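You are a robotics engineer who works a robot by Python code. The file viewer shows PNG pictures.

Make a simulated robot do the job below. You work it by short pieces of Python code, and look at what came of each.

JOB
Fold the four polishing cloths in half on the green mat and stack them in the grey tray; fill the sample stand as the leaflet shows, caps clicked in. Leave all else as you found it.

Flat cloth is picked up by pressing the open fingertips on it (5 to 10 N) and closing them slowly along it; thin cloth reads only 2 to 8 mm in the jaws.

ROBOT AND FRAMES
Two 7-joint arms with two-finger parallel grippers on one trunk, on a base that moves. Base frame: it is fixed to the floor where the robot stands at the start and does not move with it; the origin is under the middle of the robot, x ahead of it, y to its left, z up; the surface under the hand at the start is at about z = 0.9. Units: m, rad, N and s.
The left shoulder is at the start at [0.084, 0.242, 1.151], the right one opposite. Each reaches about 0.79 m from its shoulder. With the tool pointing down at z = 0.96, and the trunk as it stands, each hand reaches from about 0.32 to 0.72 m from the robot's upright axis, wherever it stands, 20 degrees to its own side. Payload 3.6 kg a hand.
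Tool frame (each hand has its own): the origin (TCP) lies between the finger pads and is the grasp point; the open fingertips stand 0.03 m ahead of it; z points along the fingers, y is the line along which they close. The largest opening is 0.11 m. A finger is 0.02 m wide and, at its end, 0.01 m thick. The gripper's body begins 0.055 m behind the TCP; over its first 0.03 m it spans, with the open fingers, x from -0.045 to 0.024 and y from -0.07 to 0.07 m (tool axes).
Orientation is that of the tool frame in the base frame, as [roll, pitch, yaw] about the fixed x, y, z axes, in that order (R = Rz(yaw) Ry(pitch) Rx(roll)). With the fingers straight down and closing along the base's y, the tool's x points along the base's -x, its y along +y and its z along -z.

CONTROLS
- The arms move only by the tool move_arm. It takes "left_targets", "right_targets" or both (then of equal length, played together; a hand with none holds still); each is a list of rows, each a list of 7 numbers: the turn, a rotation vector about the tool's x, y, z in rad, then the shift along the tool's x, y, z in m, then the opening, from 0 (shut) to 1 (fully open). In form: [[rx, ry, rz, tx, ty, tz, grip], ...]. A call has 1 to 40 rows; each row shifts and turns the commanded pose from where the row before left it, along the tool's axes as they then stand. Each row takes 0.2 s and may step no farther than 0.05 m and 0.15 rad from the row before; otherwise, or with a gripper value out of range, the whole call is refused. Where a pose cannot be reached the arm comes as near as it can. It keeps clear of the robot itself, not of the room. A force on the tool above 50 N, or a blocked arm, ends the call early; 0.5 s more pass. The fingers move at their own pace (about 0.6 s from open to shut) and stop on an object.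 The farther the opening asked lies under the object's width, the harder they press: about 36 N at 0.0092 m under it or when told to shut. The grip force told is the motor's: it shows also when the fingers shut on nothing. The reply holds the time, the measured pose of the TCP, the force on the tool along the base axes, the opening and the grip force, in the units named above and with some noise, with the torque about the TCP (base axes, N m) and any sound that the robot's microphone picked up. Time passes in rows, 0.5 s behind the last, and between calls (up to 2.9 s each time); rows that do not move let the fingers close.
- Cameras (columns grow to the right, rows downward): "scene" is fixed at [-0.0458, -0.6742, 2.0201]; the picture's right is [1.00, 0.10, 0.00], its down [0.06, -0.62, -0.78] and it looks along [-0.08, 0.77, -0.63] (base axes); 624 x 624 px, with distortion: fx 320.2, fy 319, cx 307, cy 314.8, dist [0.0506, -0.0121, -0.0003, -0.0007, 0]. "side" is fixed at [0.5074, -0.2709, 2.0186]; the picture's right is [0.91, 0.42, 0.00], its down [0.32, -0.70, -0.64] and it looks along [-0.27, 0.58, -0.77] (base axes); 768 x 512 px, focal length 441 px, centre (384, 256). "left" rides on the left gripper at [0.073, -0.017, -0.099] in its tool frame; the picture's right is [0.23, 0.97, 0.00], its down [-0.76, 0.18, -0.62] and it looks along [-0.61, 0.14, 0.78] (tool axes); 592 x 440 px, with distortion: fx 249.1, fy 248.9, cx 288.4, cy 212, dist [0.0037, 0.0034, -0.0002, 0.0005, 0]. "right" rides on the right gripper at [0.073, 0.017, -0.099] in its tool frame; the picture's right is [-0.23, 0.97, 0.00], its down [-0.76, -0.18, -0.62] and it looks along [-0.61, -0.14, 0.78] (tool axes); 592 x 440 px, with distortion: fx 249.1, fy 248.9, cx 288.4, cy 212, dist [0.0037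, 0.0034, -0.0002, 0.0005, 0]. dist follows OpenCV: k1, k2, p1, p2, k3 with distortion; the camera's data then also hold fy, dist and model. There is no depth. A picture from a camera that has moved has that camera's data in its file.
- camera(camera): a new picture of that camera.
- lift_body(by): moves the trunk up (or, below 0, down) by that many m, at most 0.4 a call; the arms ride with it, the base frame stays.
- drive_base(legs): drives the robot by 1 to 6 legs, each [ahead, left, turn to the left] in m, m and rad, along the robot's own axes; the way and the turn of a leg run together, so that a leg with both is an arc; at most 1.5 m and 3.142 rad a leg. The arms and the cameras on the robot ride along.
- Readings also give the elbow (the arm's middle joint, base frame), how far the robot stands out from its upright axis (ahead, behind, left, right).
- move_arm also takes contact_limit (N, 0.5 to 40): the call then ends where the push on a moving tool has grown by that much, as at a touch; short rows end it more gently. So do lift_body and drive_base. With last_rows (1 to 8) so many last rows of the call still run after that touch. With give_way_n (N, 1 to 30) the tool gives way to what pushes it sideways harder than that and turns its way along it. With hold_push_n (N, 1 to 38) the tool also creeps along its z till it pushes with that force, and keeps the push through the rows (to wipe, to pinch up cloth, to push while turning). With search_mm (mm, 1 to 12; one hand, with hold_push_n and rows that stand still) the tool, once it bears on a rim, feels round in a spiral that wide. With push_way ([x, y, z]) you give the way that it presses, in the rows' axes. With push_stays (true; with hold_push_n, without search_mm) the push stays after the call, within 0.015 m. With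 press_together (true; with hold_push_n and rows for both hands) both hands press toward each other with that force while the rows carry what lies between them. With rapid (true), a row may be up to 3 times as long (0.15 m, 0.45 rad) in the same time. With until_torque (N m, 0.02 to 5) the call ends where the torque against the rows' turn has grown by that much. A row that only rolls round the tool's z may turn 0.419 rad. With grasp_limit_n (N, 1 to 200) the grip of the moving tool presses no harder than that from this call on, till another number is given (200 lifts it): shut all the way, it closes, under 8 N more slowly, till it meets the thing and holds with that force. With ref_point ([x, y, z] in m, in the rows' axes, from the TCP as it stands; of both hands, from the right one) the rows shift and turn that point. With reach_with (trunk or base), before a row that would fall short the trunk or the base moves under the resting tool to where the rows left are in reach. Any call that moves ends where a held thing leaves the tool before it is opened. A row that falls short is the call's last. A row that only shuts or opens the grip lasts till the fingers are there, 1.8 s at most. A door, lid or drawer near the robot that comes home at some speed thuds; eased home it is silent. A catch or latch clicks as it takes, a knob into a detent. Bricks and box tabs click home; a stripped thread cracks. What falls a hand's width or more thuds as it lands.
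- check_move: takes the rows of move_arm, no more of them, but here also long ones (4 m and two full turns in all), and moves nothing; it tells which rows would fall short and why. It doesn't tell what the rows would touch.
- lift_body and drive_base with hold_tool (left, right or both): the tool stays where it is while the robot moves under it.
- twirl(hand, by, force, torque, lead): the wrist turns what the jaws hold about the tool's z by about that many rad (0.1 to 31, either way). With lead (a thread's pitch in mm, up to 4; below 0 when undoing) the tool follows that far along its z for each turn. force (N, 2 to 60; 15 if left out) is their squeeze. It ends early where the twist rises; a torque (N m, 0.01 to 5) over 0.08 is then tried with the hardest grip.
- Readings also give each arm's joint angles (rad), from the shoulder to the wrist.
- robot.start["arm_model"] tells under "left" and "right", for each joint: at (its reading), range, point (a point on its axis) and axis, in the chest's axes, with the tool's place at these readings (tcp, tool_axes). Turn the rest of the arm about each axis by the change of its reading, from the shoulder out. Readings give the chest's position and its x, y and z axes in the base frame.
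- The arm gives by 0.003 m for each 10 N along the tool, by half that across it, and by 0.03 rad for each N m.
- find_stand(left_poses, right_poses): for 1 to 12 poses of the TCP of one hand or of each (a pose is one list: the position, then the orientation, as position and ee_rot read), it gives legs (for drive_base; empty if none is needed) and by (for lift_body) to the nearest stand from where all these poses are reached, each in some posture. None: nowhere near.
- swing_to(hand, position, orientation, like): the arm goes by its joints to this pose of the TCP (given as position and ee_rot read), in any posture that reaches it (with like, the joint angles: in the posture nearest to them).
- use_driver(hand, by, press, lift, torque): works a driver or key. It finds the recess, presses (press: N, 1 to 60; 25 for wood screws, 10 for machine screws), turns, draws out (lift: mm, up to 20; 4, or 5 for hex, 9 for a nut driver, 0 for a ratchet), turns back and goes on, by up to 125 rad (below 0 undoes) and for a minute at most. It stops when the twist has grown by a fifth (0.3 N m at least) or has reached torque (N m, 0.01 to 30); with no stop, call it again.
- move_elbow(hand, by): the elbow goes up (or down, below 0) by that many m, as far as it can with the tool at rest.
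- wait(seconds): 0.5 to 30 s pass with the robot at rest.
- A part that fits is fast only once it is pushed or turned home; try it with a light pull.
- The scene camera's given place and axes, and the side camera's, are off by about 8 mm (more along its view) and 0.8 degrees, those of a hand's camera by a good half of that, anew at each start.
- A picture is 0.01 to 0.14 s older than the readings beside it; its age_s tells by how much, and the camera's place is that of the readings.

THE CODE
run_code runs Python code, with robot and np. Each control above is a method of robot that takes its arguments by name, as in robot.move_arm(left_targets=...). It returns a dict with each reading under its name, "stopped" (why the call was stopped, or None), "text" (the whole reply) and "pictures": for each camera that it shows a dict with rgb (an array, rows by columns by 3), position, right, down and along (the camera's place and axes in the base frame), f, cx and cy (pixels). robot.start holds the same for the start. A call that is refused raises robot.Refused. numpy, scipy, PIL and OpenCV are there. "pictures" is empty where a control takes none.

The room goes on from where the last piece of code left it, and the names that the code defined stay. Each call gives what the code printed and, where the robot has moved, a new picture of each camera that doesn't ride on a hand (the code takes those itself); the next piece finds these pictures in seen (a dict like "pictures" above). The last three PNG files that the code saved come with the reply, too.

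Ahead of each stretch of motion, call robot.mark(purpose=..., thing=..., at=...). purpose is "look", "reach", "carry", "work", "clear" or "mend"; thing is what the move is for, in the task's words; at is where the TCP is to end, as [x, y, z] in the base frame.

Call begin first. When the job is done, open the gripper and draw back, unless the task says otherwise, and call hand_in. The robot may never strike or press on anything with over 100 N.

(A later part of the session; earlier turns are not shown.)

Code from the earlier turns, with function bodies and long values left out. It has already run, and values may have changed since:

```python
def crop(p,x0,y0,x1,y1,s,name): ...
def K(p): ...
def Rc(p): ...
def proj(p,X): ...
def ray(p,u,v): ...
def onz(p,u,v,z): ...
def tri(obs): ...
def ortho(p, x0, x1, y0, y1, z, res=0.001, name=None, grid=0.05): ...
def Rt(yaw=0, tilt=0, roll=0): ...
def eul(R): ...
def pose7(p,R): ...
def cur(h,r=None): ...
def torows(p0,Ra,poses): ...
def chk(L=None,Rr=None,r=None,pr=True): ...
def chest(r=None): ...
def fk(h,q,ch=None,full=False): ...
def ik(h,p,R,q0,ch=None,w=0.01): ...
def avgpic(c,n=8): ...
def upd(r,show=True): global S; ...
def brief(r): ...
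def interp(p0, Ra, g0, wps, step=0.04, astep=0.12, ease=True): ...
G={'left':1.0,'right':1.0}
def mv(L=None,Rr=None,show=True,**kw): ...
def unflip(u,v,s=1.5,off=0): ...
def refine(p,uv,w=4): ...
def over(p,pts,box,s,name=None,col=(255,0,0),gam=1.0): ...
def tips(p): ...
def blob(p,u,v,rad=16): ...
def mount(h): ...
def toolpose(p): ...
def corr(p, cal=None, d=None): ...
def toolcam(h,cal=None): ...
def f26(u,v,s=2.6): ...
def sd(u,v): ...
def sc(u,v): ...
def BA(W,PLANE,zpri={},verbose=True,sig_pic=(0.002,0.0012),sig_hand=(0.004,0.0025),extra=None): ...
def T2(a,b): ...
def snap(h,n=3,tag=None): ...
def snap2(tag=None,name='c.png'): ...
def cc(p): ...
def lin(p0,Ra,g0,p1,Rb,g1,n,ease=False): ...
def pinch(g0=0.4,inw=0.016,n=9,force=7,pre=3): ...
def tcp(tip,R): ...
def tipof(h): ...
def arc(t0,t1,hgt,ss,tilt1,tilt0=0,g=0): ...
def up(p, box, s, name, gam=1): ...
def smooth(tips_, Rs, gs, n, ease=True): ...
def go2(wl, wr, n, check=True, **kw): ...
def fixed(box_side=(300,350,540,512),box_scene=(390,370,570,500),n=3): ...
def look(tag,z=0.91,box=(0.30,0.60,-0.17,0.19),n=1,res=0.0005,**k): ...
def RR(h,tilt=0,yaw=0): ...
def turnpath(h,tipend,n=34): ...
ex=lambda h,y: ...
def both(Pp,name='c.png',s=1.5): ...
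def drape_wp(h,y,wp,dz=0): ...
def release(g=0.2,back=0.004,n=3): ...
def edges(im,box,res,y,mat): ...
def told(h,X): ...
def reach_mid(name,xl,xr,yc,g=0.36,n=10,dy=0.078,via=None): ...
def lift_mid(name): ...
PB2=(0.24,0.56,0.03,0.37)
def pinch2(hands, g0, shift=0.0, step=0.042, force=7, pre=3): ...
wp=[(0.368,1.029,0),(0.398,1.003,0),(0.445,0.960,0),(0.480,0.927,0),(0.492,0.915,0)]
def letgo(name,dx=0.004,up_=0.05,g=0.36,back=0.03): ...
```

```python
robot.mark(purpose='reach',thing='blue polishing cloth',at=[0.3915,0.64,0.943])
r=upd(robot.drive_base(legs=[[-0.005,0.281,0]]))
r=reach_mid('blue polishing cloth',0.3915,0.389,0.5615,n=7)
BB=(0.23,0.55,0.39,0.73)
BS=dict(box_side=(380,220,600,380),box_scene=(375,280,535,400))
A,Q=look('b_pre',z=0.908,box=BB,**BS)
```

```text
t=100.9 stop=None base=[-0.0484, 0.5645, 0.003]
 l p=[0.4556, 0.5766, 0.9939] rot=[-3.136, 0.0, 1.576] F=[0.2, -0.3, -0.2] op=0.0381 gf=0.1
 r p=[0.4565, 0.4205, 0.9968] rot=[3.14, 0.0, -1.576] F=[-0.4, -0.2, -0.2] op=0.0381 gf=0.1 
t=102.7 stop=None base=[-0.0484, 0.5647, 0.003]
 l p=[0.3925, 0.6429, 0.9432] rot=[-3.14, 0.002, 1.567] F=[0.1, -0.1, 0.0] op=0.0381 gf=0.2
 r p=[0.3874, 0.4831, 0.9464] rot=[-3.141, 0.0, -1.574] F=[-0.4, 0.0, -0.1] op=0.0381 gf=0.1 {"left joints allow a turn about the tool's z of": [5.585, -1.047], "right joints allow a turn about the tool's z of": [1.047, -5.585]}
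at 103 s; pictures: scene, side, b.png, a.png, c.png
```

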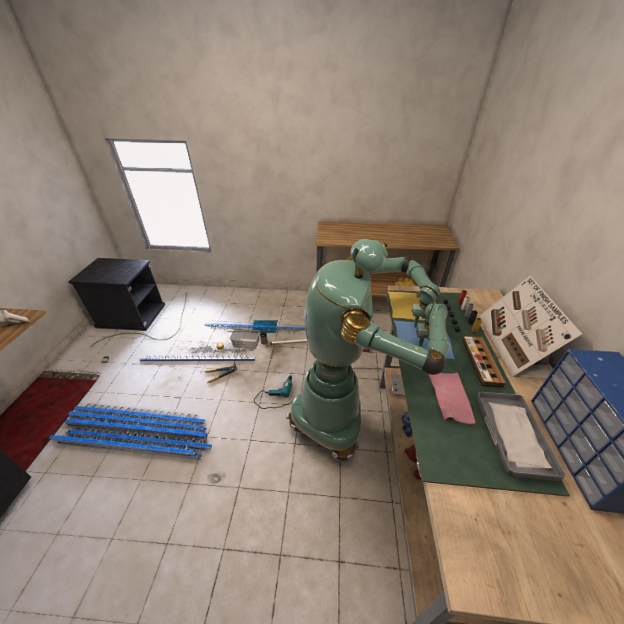

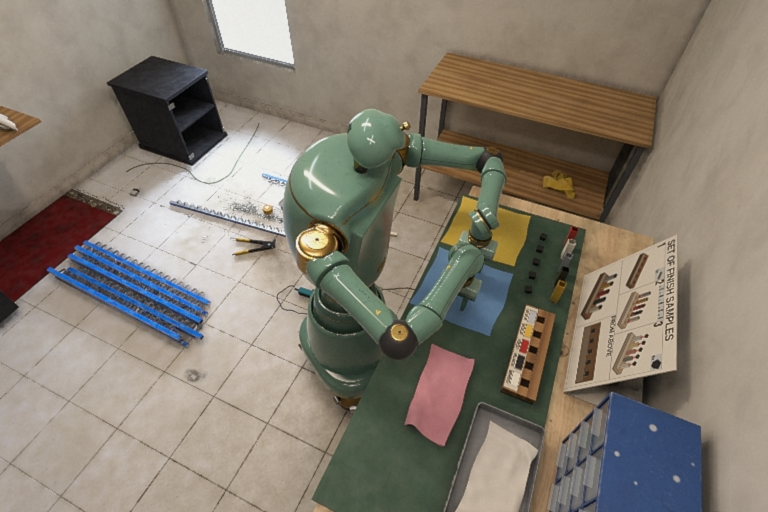

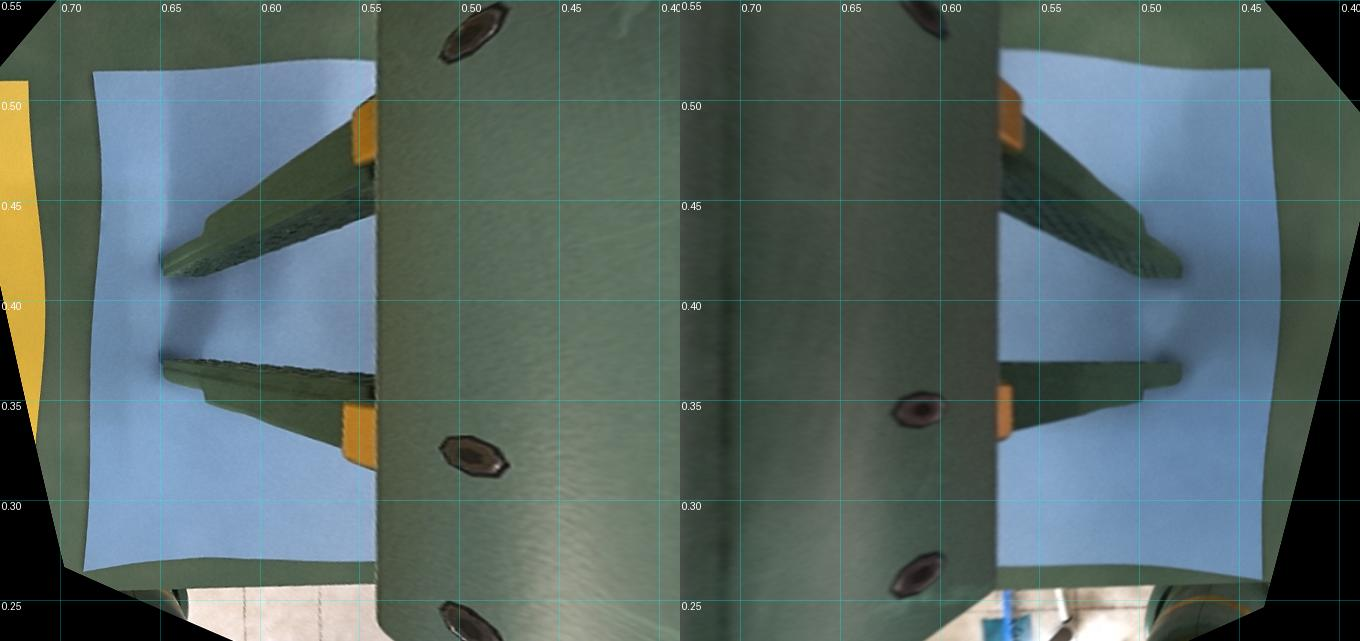

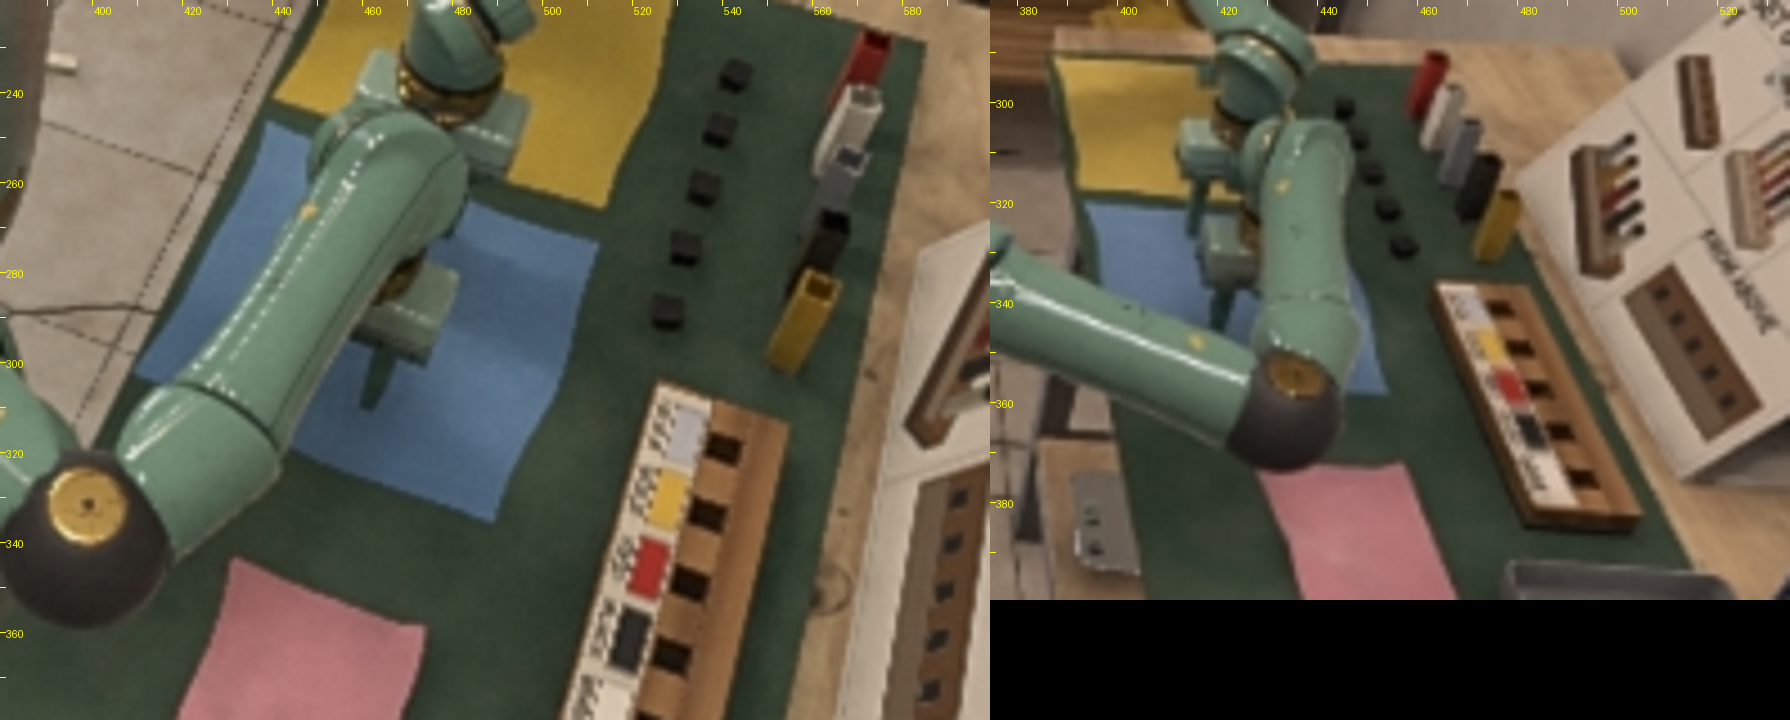

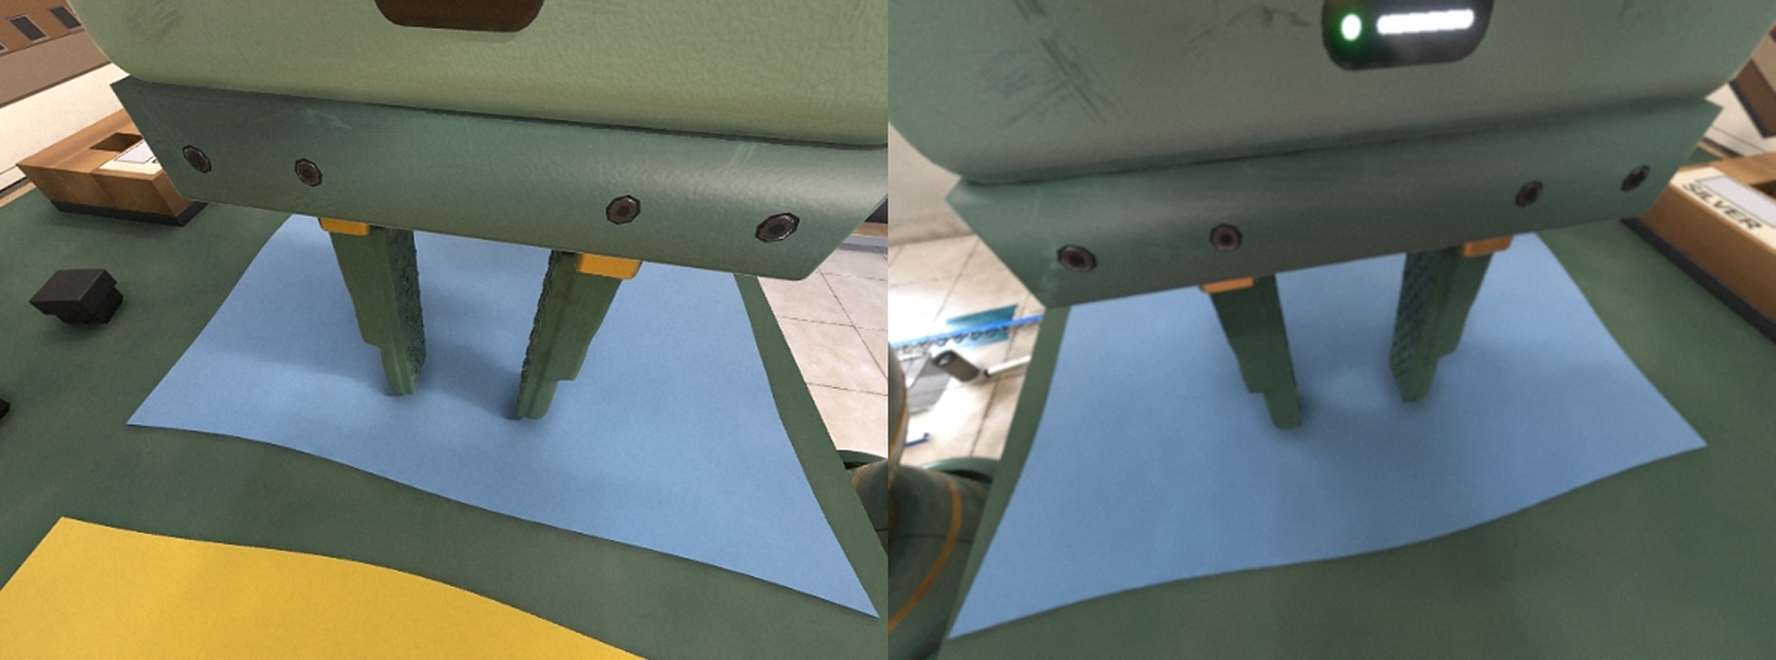

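```python
def pinch2(hands,g0,shift=0.0,step=0.06,force=7,pre=3):
    g=g0
    for k in range(4):
        n=max(1,int(g/step+0.25)); a={}
        for h in hands:
            sy=1 if h=='left' else -1; d=shift*g/g0/n
            a[h+'_targets']=[[0,0,0,0,0,0,g]]*(pre if k==0 else 1)+[[0,0,0,0,sy*d,0,float(max(0,g*(1-(i+1)/n)))] for i in range(n)]+[[0,0,0,0,0,0,0]]*1
            if k>0 and n==1: a[h+'_targets']=a[h+'_targets'][1:]+[[0,0,0,0,0,0,0]]
            G[h]=0
        r=upd(robot.move_arm(**a,hold_push_n=force))
        if not r['stopped']: break
        g=min(r[h+'_opening'] for h in hands)/0.11
    return all(0.0012<r[h+'_opening']<0.0035 and r[h+'_grip_force']>10 for h in hands) and not r['stopped']
robot.mark(purpose='work',thing='blue polishing cloth',at=[0.3925,0.643,0.938])
ok=pinch2(['left','right'],0.35,0.0,force=7); print(ok)
if ok: r=lift_mid('blue polishing cloth')
A,Q=look('b_hang',z=0.93,box=BB,**BS)
```

```text
t=110.8 stop=None base=[-0.0484, 0.5647, 0.003]
 l p=[0.3918, 0.6423, 0.937] rot=[3.141, 0.002, 1.573] F=[-0.1, 0.7, 8.1] op=0.0 gf=21.1
 r p=[0.387, 0.4835, 0.9408] rot=[-3.142, 0.0, -1.564] F=[-0.7, 1.2, 6.8] op=0.0024 gf=12.9 {'left_mean force': [-0.23, 0.21, 6.19], 'right_mean force': [-0.43, 0.83, 6.35], "left joints allow a turn about the tool's z of": [5.585, -1.047], "right joints allow a turn about the tool's z of": [1.047, -5.585]}
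False
at 111 s; pictures: scene, side, b.png, a.png, c.png
```

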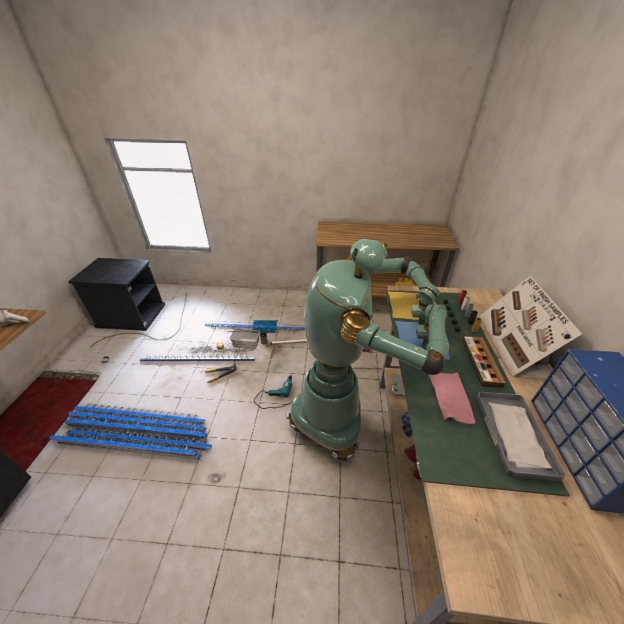

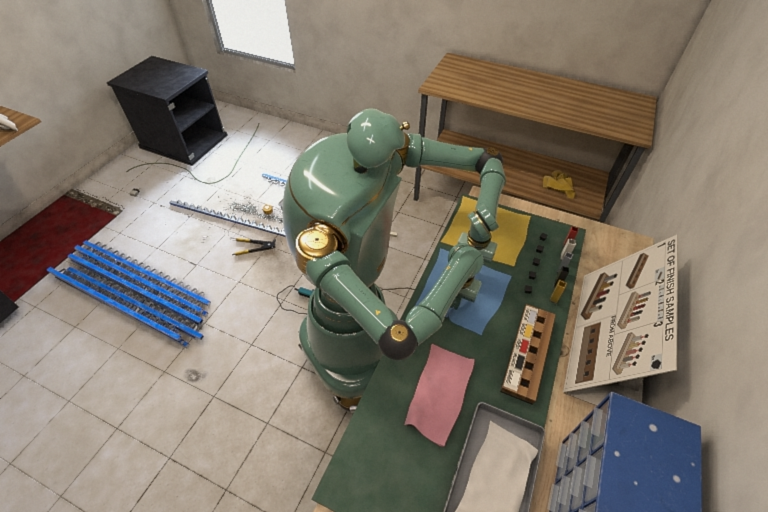

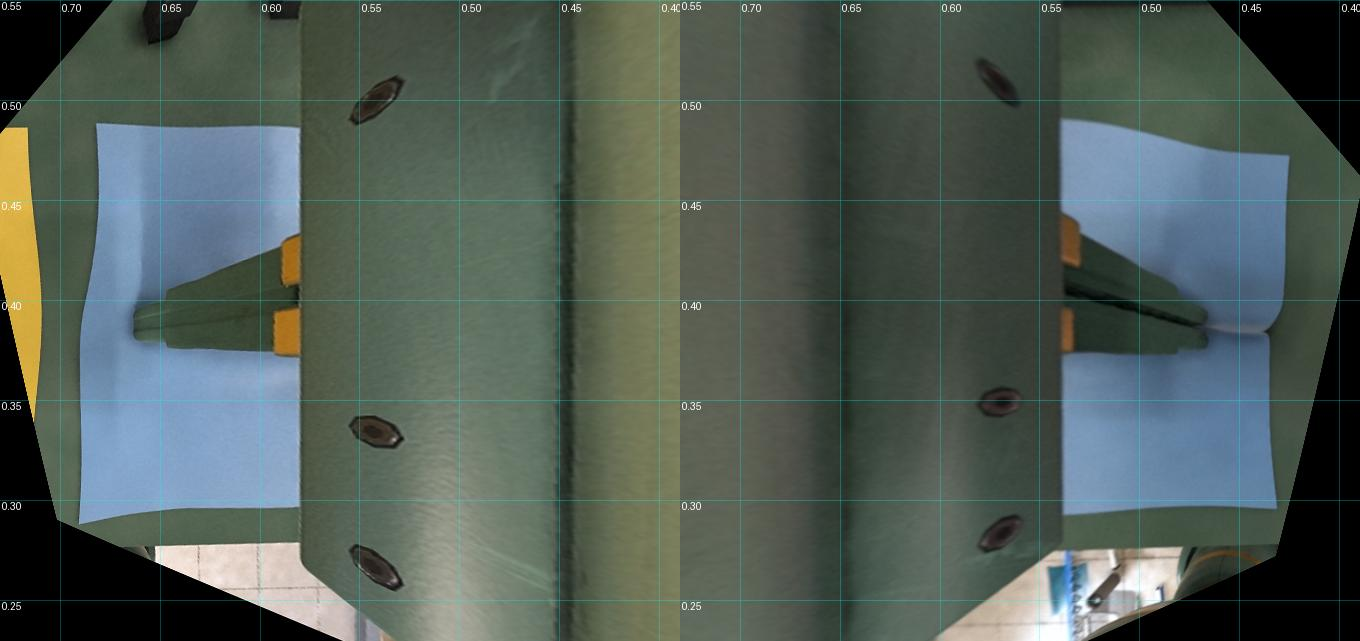

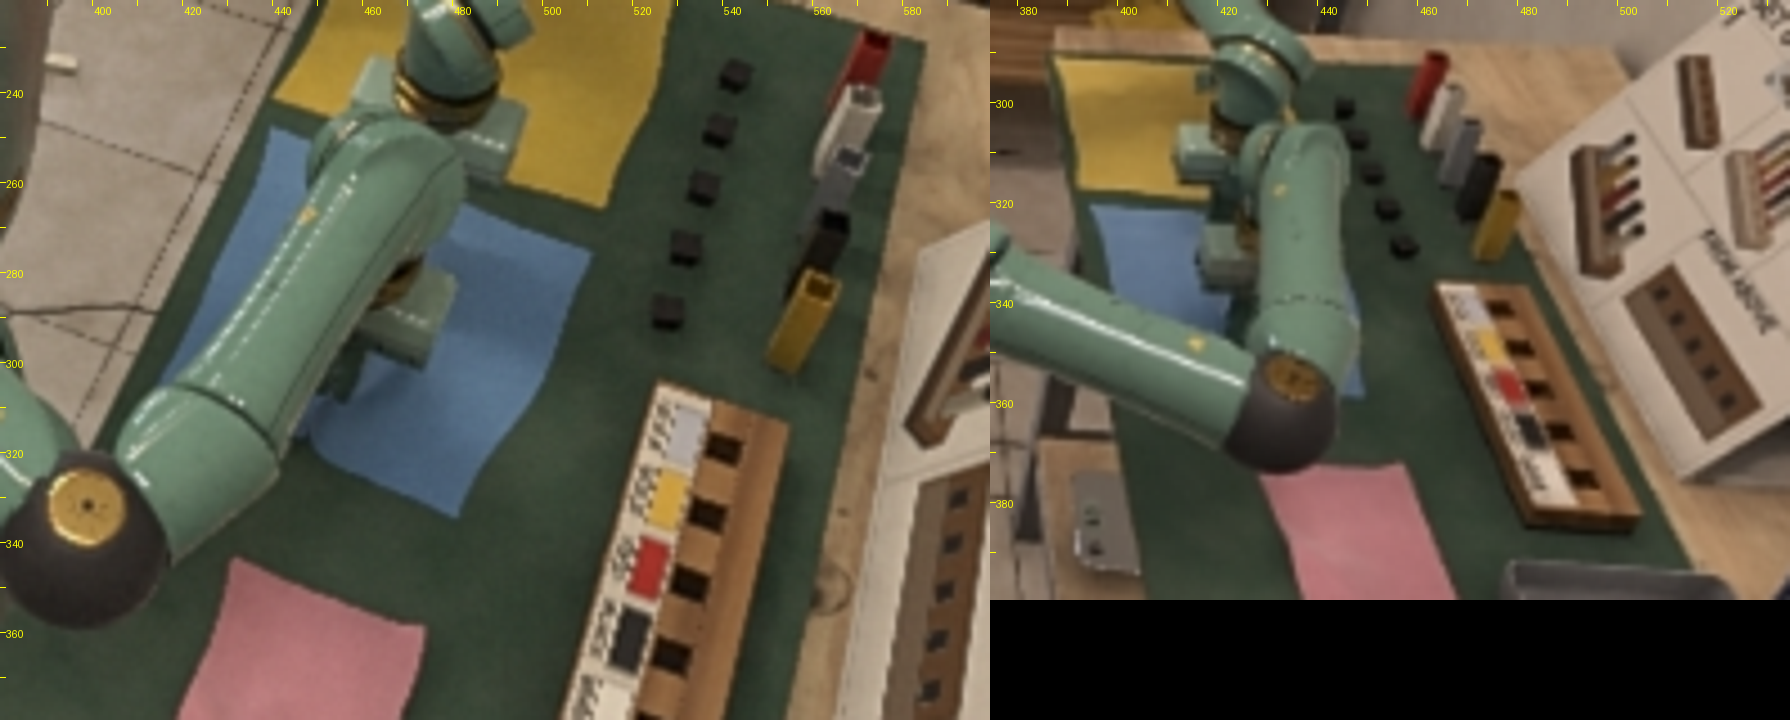

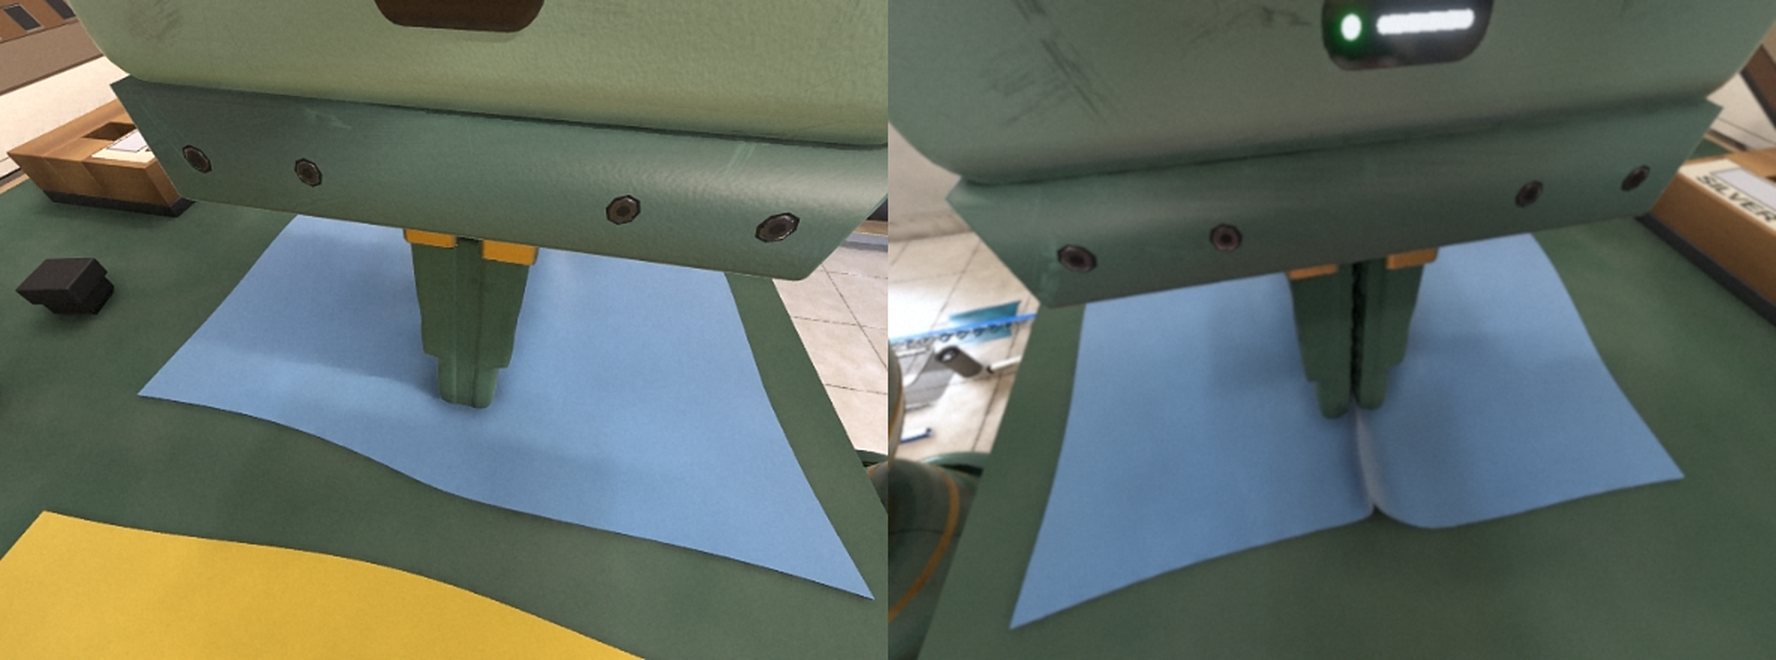

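```python
def pinch2(hands,g0,shift=0.0,step=0.05,force=8,pre=3,jig=0.0003):
    g=g0
    for k in range(4):
        n=max(1,int((g-0.08)/step+0.5)); gs=list(np.linspace(g,0.08,n+1)[1:])+[0] if g>0.12 else [0]; a={}
        for h in hands:
            sy=1 if h=='left' else -1; rows=[[0,0,0,0,0,0,g]]*(pre if k==0 else 1); gp=g
            for i,x in enumerate(gs):
                rows.append([0,0,0,jig*(1 if shift==0 else 0),sy*shift*(gp-x)/g0,0,float(x)]); gp=x
            a[h+'_targets']=rows+[[0,0,0,0,0,0,0]]*2; G[h]=0
        r=upd(robot.move_arm(**a,hold_push_n=force))
        if not r['stopped']: break
        g=max(0.085,min(r[h+'_opening'] for h in hands)/0.11)
    return all(0.0012<r[h+'_opening']<0.0035 and r[h+'_grip_force']>8 for h in hands) and not r['stopped']
robot.mark(purpose='mend',thing='blue polishing cloth',at=[0.394,0.642,0.938])
pl,Rl=cur('left');pr,Rr_=cur('right')
L=[(pl+[0,0,0.006],RR('left'),0),(pl+[0.001,0,0.012],RR('left'),0.3),(pl+[0.002,0,0.012],RR('left'),0.52),(pl+[0.002,0,0.008],RR('left'),0.52),(pl+[0.002,0,0.005],RR('left'),0.52)]
r=mv(L,lin(pr,Rr_,0,pr+[0,0,0.028],RR('right'),0,5,True))
A=snap2('b_re','d.png')
ok=pinch2(['left'],0.52,0.0,force=9); print(ok)
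A,Q=look('b_re2',z=0.91,box=BB,**BS)
```

```text
t=112.1 stop=None base=[-0.0484, 0.5646, 0.003]
 l p=[0.3949, 0.6423, 0.9385] rot=[-3.14, 0.0, 1.571] F=[0.1, -0.2, -0.1] op=0.057 gf=0.1
 r p=[0.3871, 0.483, 0.9659] rot=[-3.141, 0.0, -1.572] F=[-0.5, 0.1, 0.2] op=0.0024 gf=12.6 {"left joints allow a turn about the tool's z of": [5.585, -1.047], "right joints allow a turn about the tool's z of": [1.047, -5.585]}
t=121.9 stop=None base=[-0.0484, 0.5647, 0.003]
 l p=[0.3938, 0.6445, 0.937] rot=[3.136, 0.005, 1.569] F=[-0.7, -3.3, 10.3] op=0.0024 gf=9.1
 r p=[0.3866, 0.4826, 0.9667] rot=[-3.14, 0.002, -1.572] F=[-0.4, 0.9, -0.1] op=0.0024 gf=12.9 {'left_mean force': [-1.01, -3.72, 8.88], 'right_mean force': [-0.38, 0.93, -0.09], "left joints allow a turn about the tool's z of": [5.585, -1.047]}
True
at 122 s; pictures: scene, side, b.png, a.png, c.png
```

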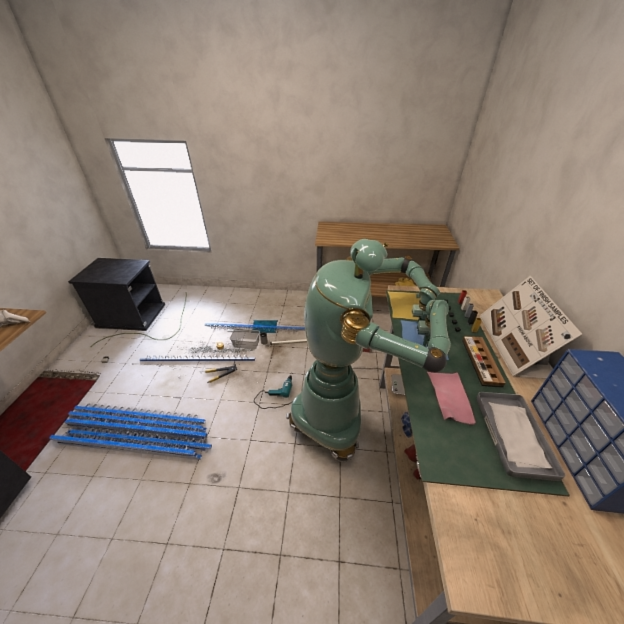

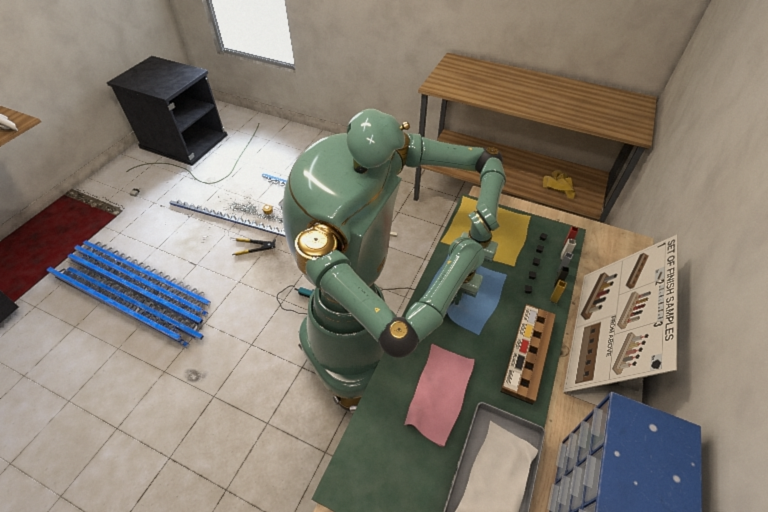

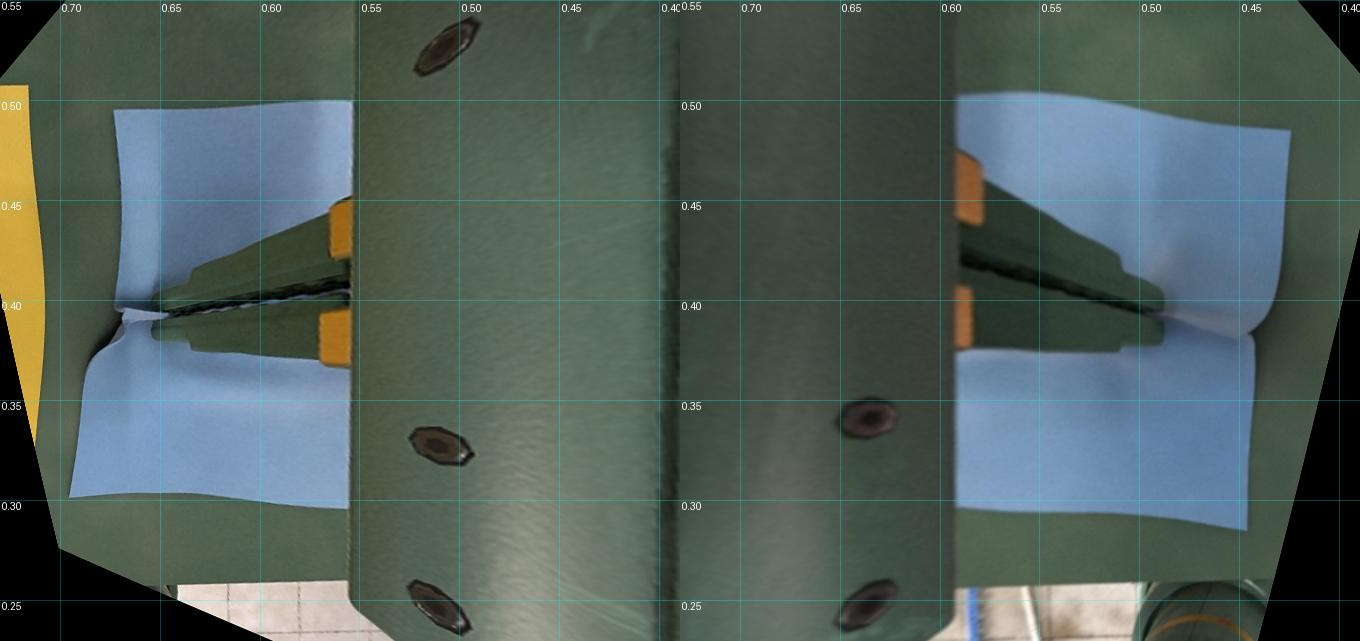

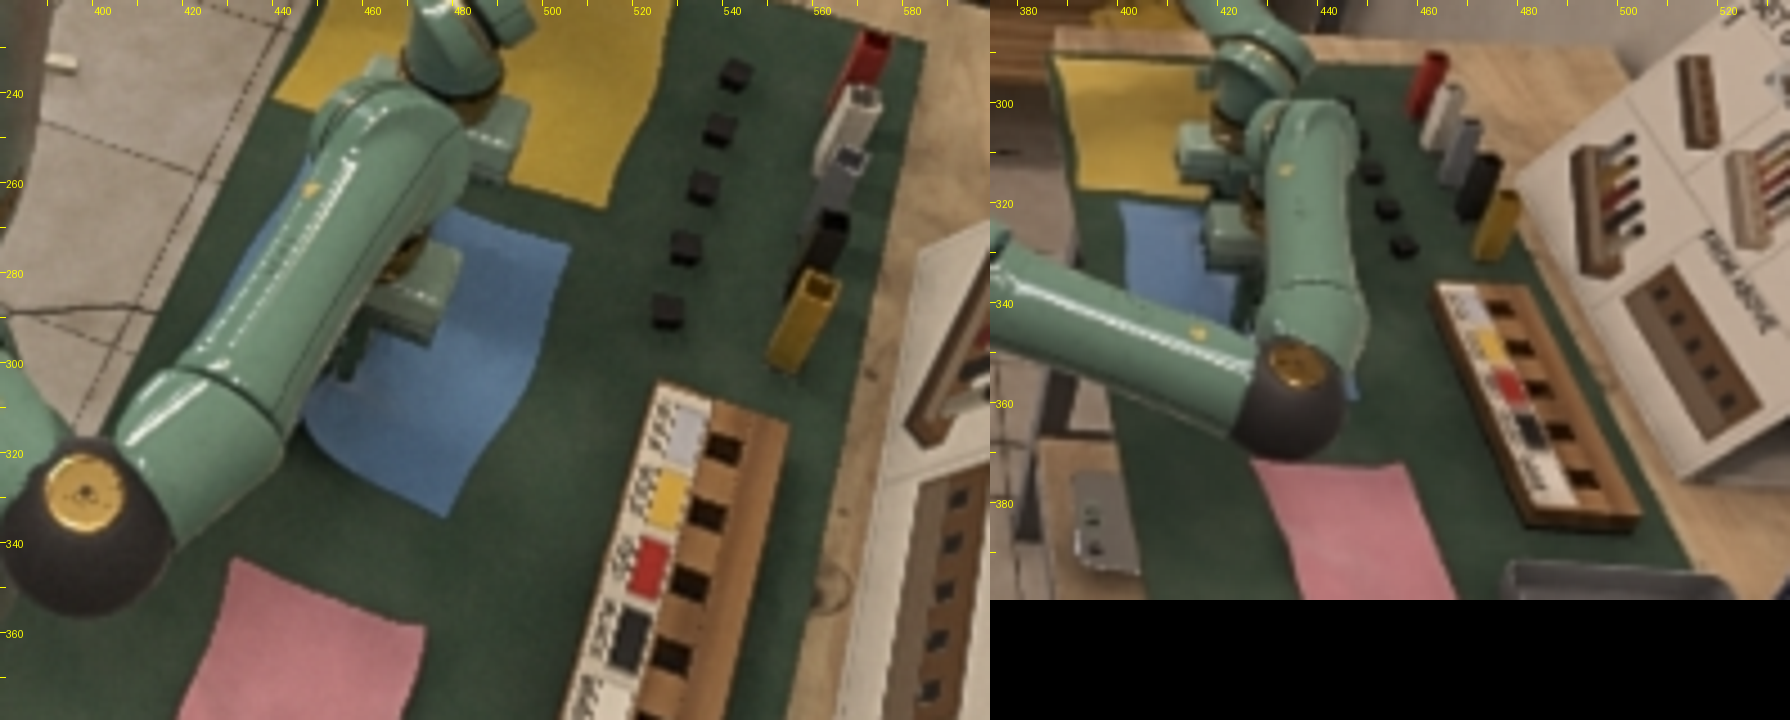

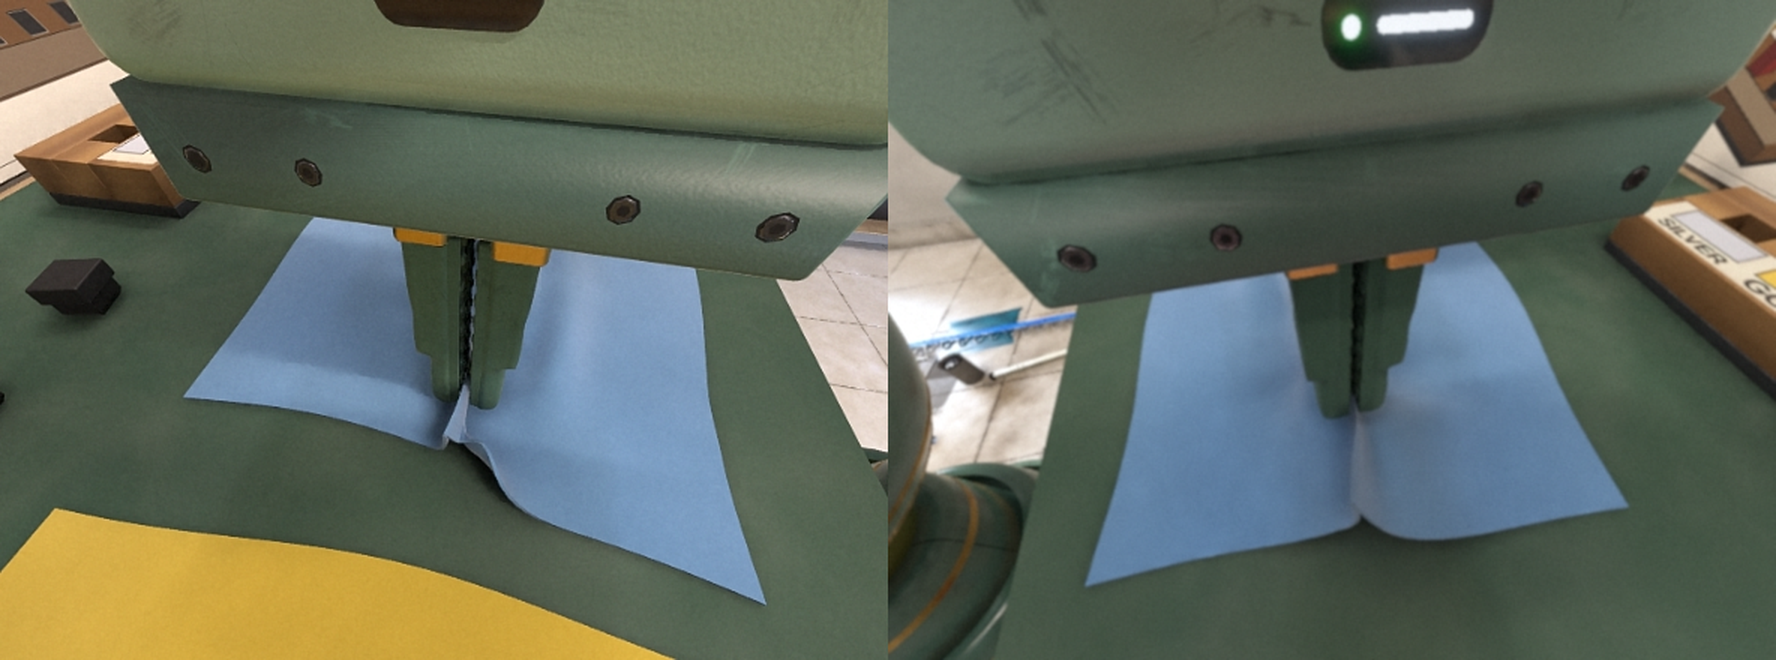

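```python
robot.mark(purpose='work',thing='blue polishing cloth',at=[0.35,0.642,1.08])
r=go2([([0.386,0.6425,0.98],RR('left'),0),([0.35,0.642,1.048],RR('left'),0)],[([0.381,0.4835,0.99],RR('right'),0),([0.349,0.4835,1.051],RR('right'),0)],9)
A,Q=look('b_hang',z=0.93,box=BB,**BS)
```

```text
t=124.2 stop=None base=[-0.0484, 0.5647, 0.003]
 l p=[0.3516, 0.643, 1.0742] rot=[-3.138, -0.003, 1.571] F=[0.2, -0.2, 0.0] op=0.0024 gf=8.3
 r p=[0.3493, 0.4843, 1.0801] rot=[-3.14, -0.004, -1.572] F=[-0.3, 0.1, 0.1] op=0.0024 gf=12.8 {"left joints allow a turn about the tool's z of": [5.411, -1.047], "right joints allow a turn about the tool's z of": [1.047, -5.411]}
at 125 s; pictures: scene, side, b.png, a.png, c.png
```

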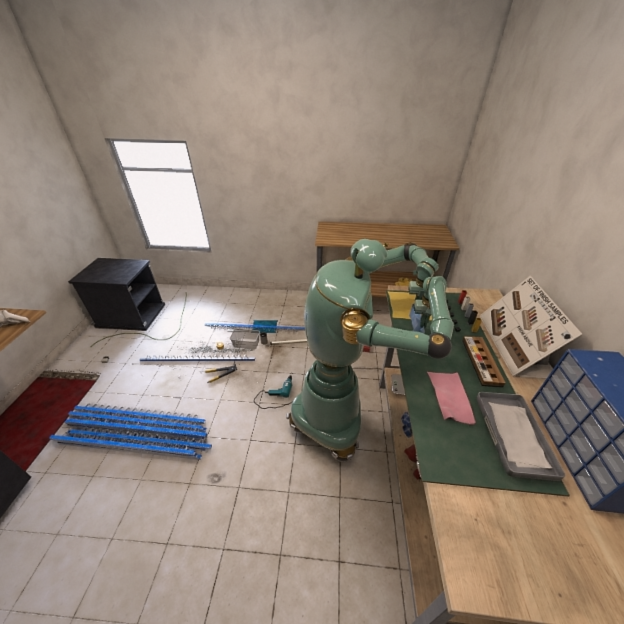

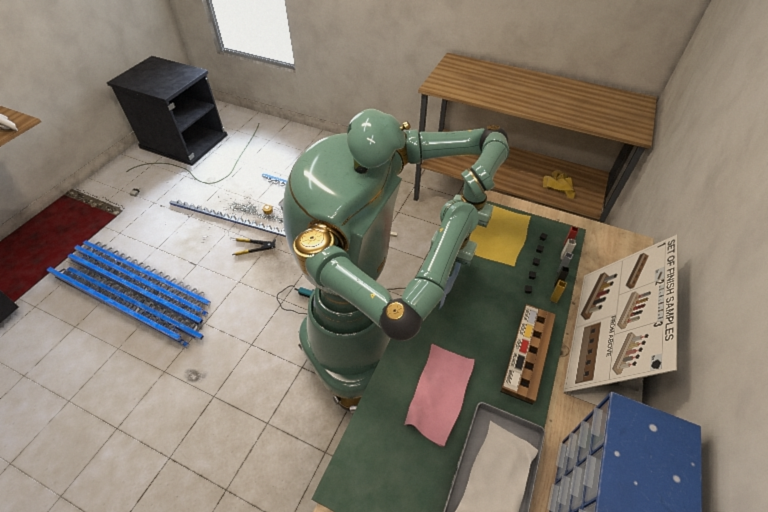

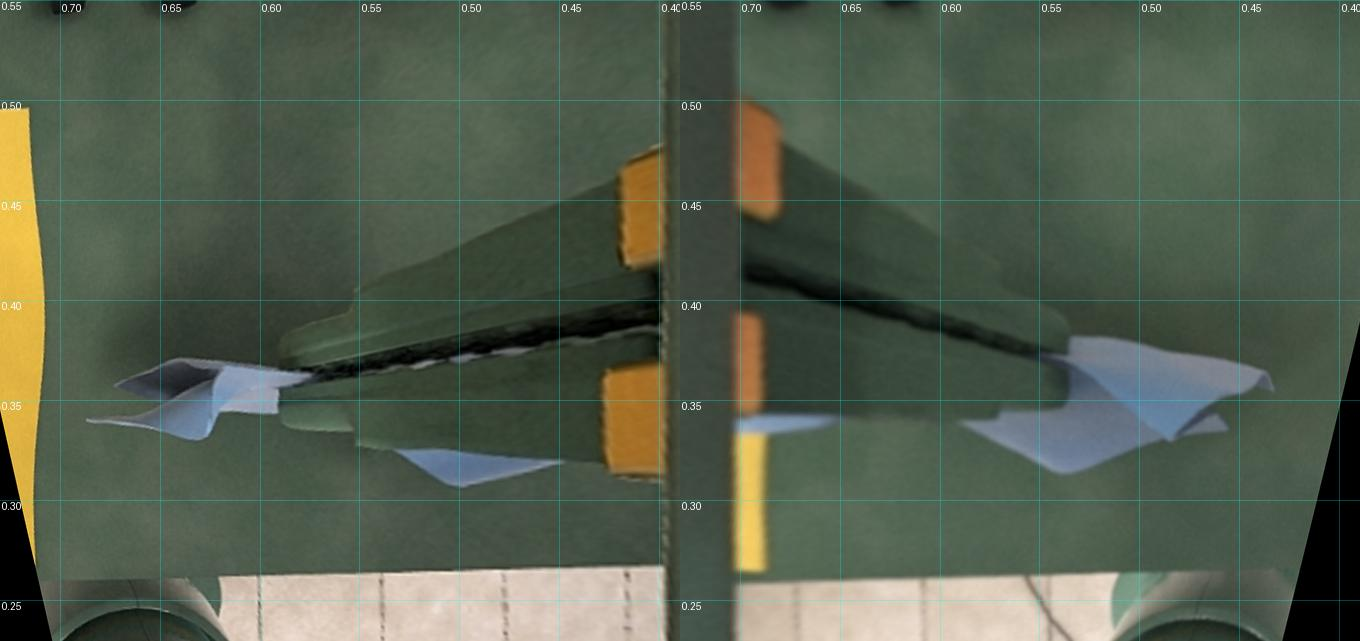

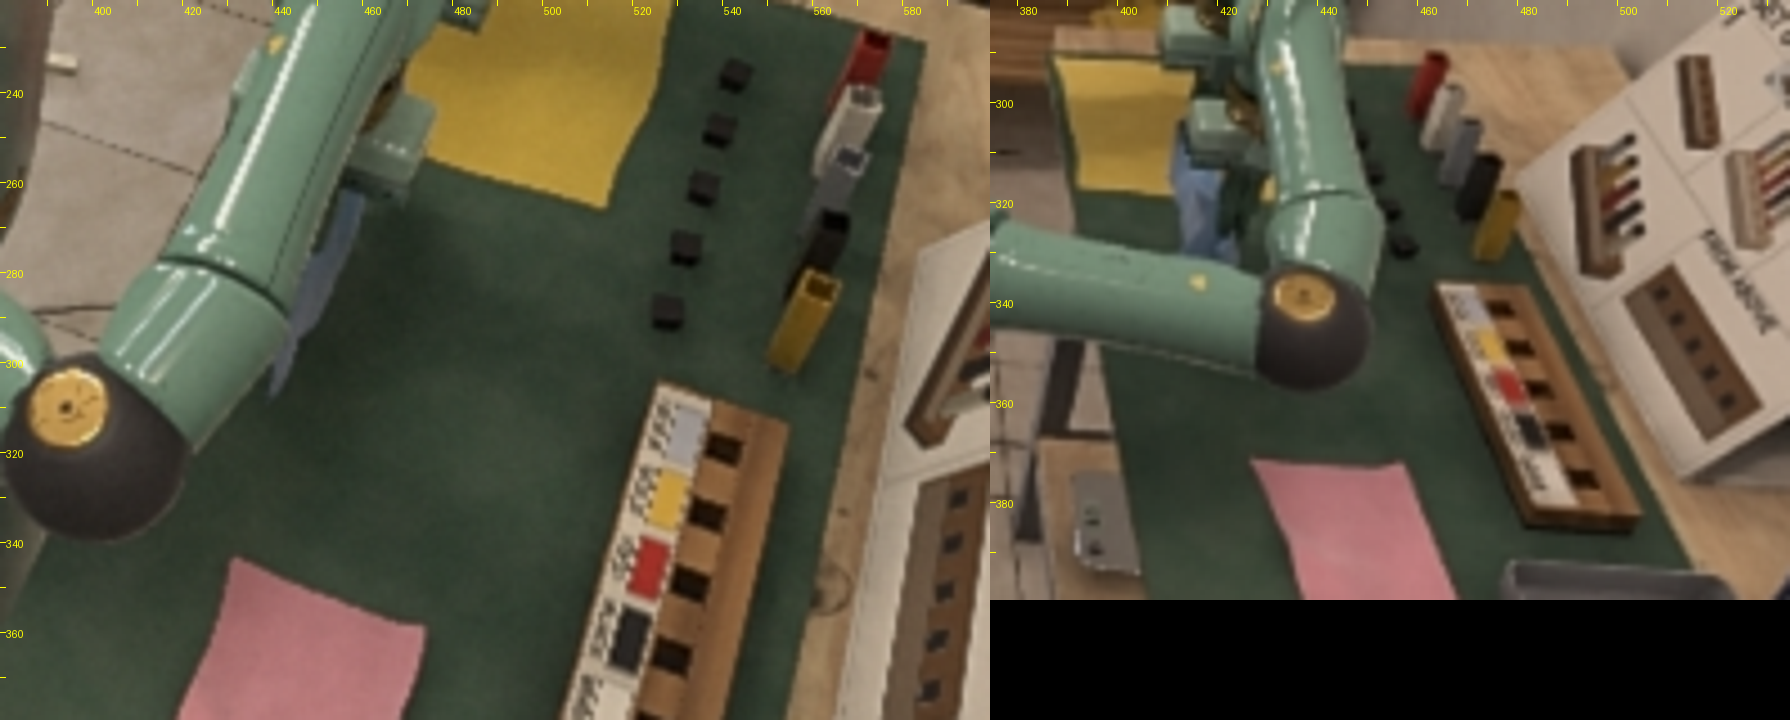

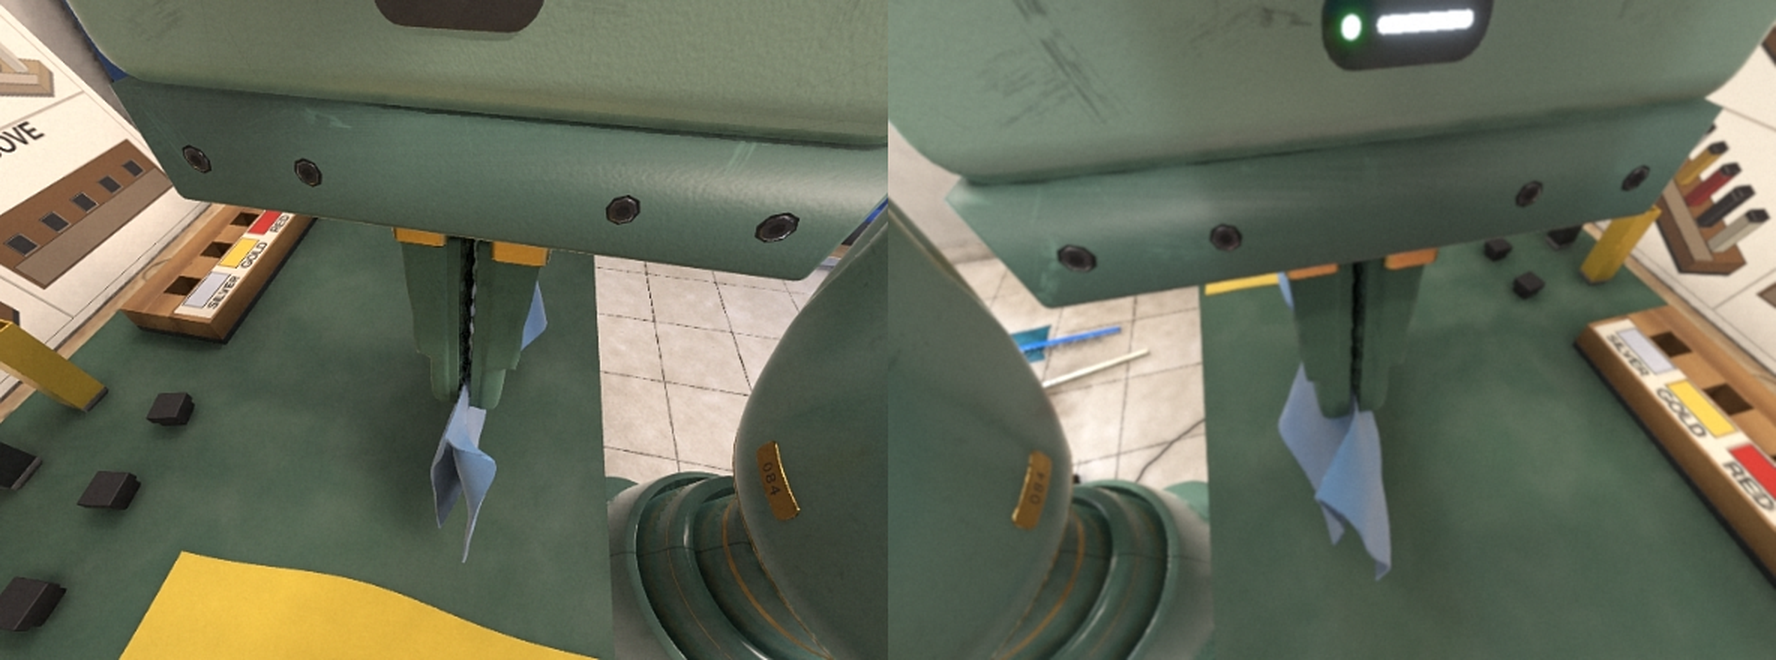

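```python
wp=[(0.358,1.024,0),(0.395,1.003,0),(0.445,0.963,0),(0.487,0.927,0),(0.50,0.915,0)]
robot.mark(purpose='work',thing='blue polishing cloth',at=[0.50,0.643,0.945])
r=go2(drape_wp('left',0.643,wp),drape_wp('right',0.484,wp,0.003),15)
A,Q=look('b_lay',z=0.91,box=BB,**BS)
```

```text
t=128.8 stop=None base=[-0.0484, 0.5647, 0.003]
 l p=[0.4991, 0.6428, 0.9446] rot=[-3.136, -0.003, 1.571] F=[-0.2, -0.4, 0.2] op=0.0024 gf=9.0
 r p=[0.4998, 0.483, 0.9479] rot=[3.142, 0.0, -1.572] F=[-0.1, 0.5, 0.4] op=0.0024 gf=12.6 {"left joints allow a turn about the tool's z of": [5.061, -1.222], "right joints allow a turn about the tool's z of": [1.222, -5.061]}
at 129 s; pictures: scene, side, b.png, a.png, c.png
```

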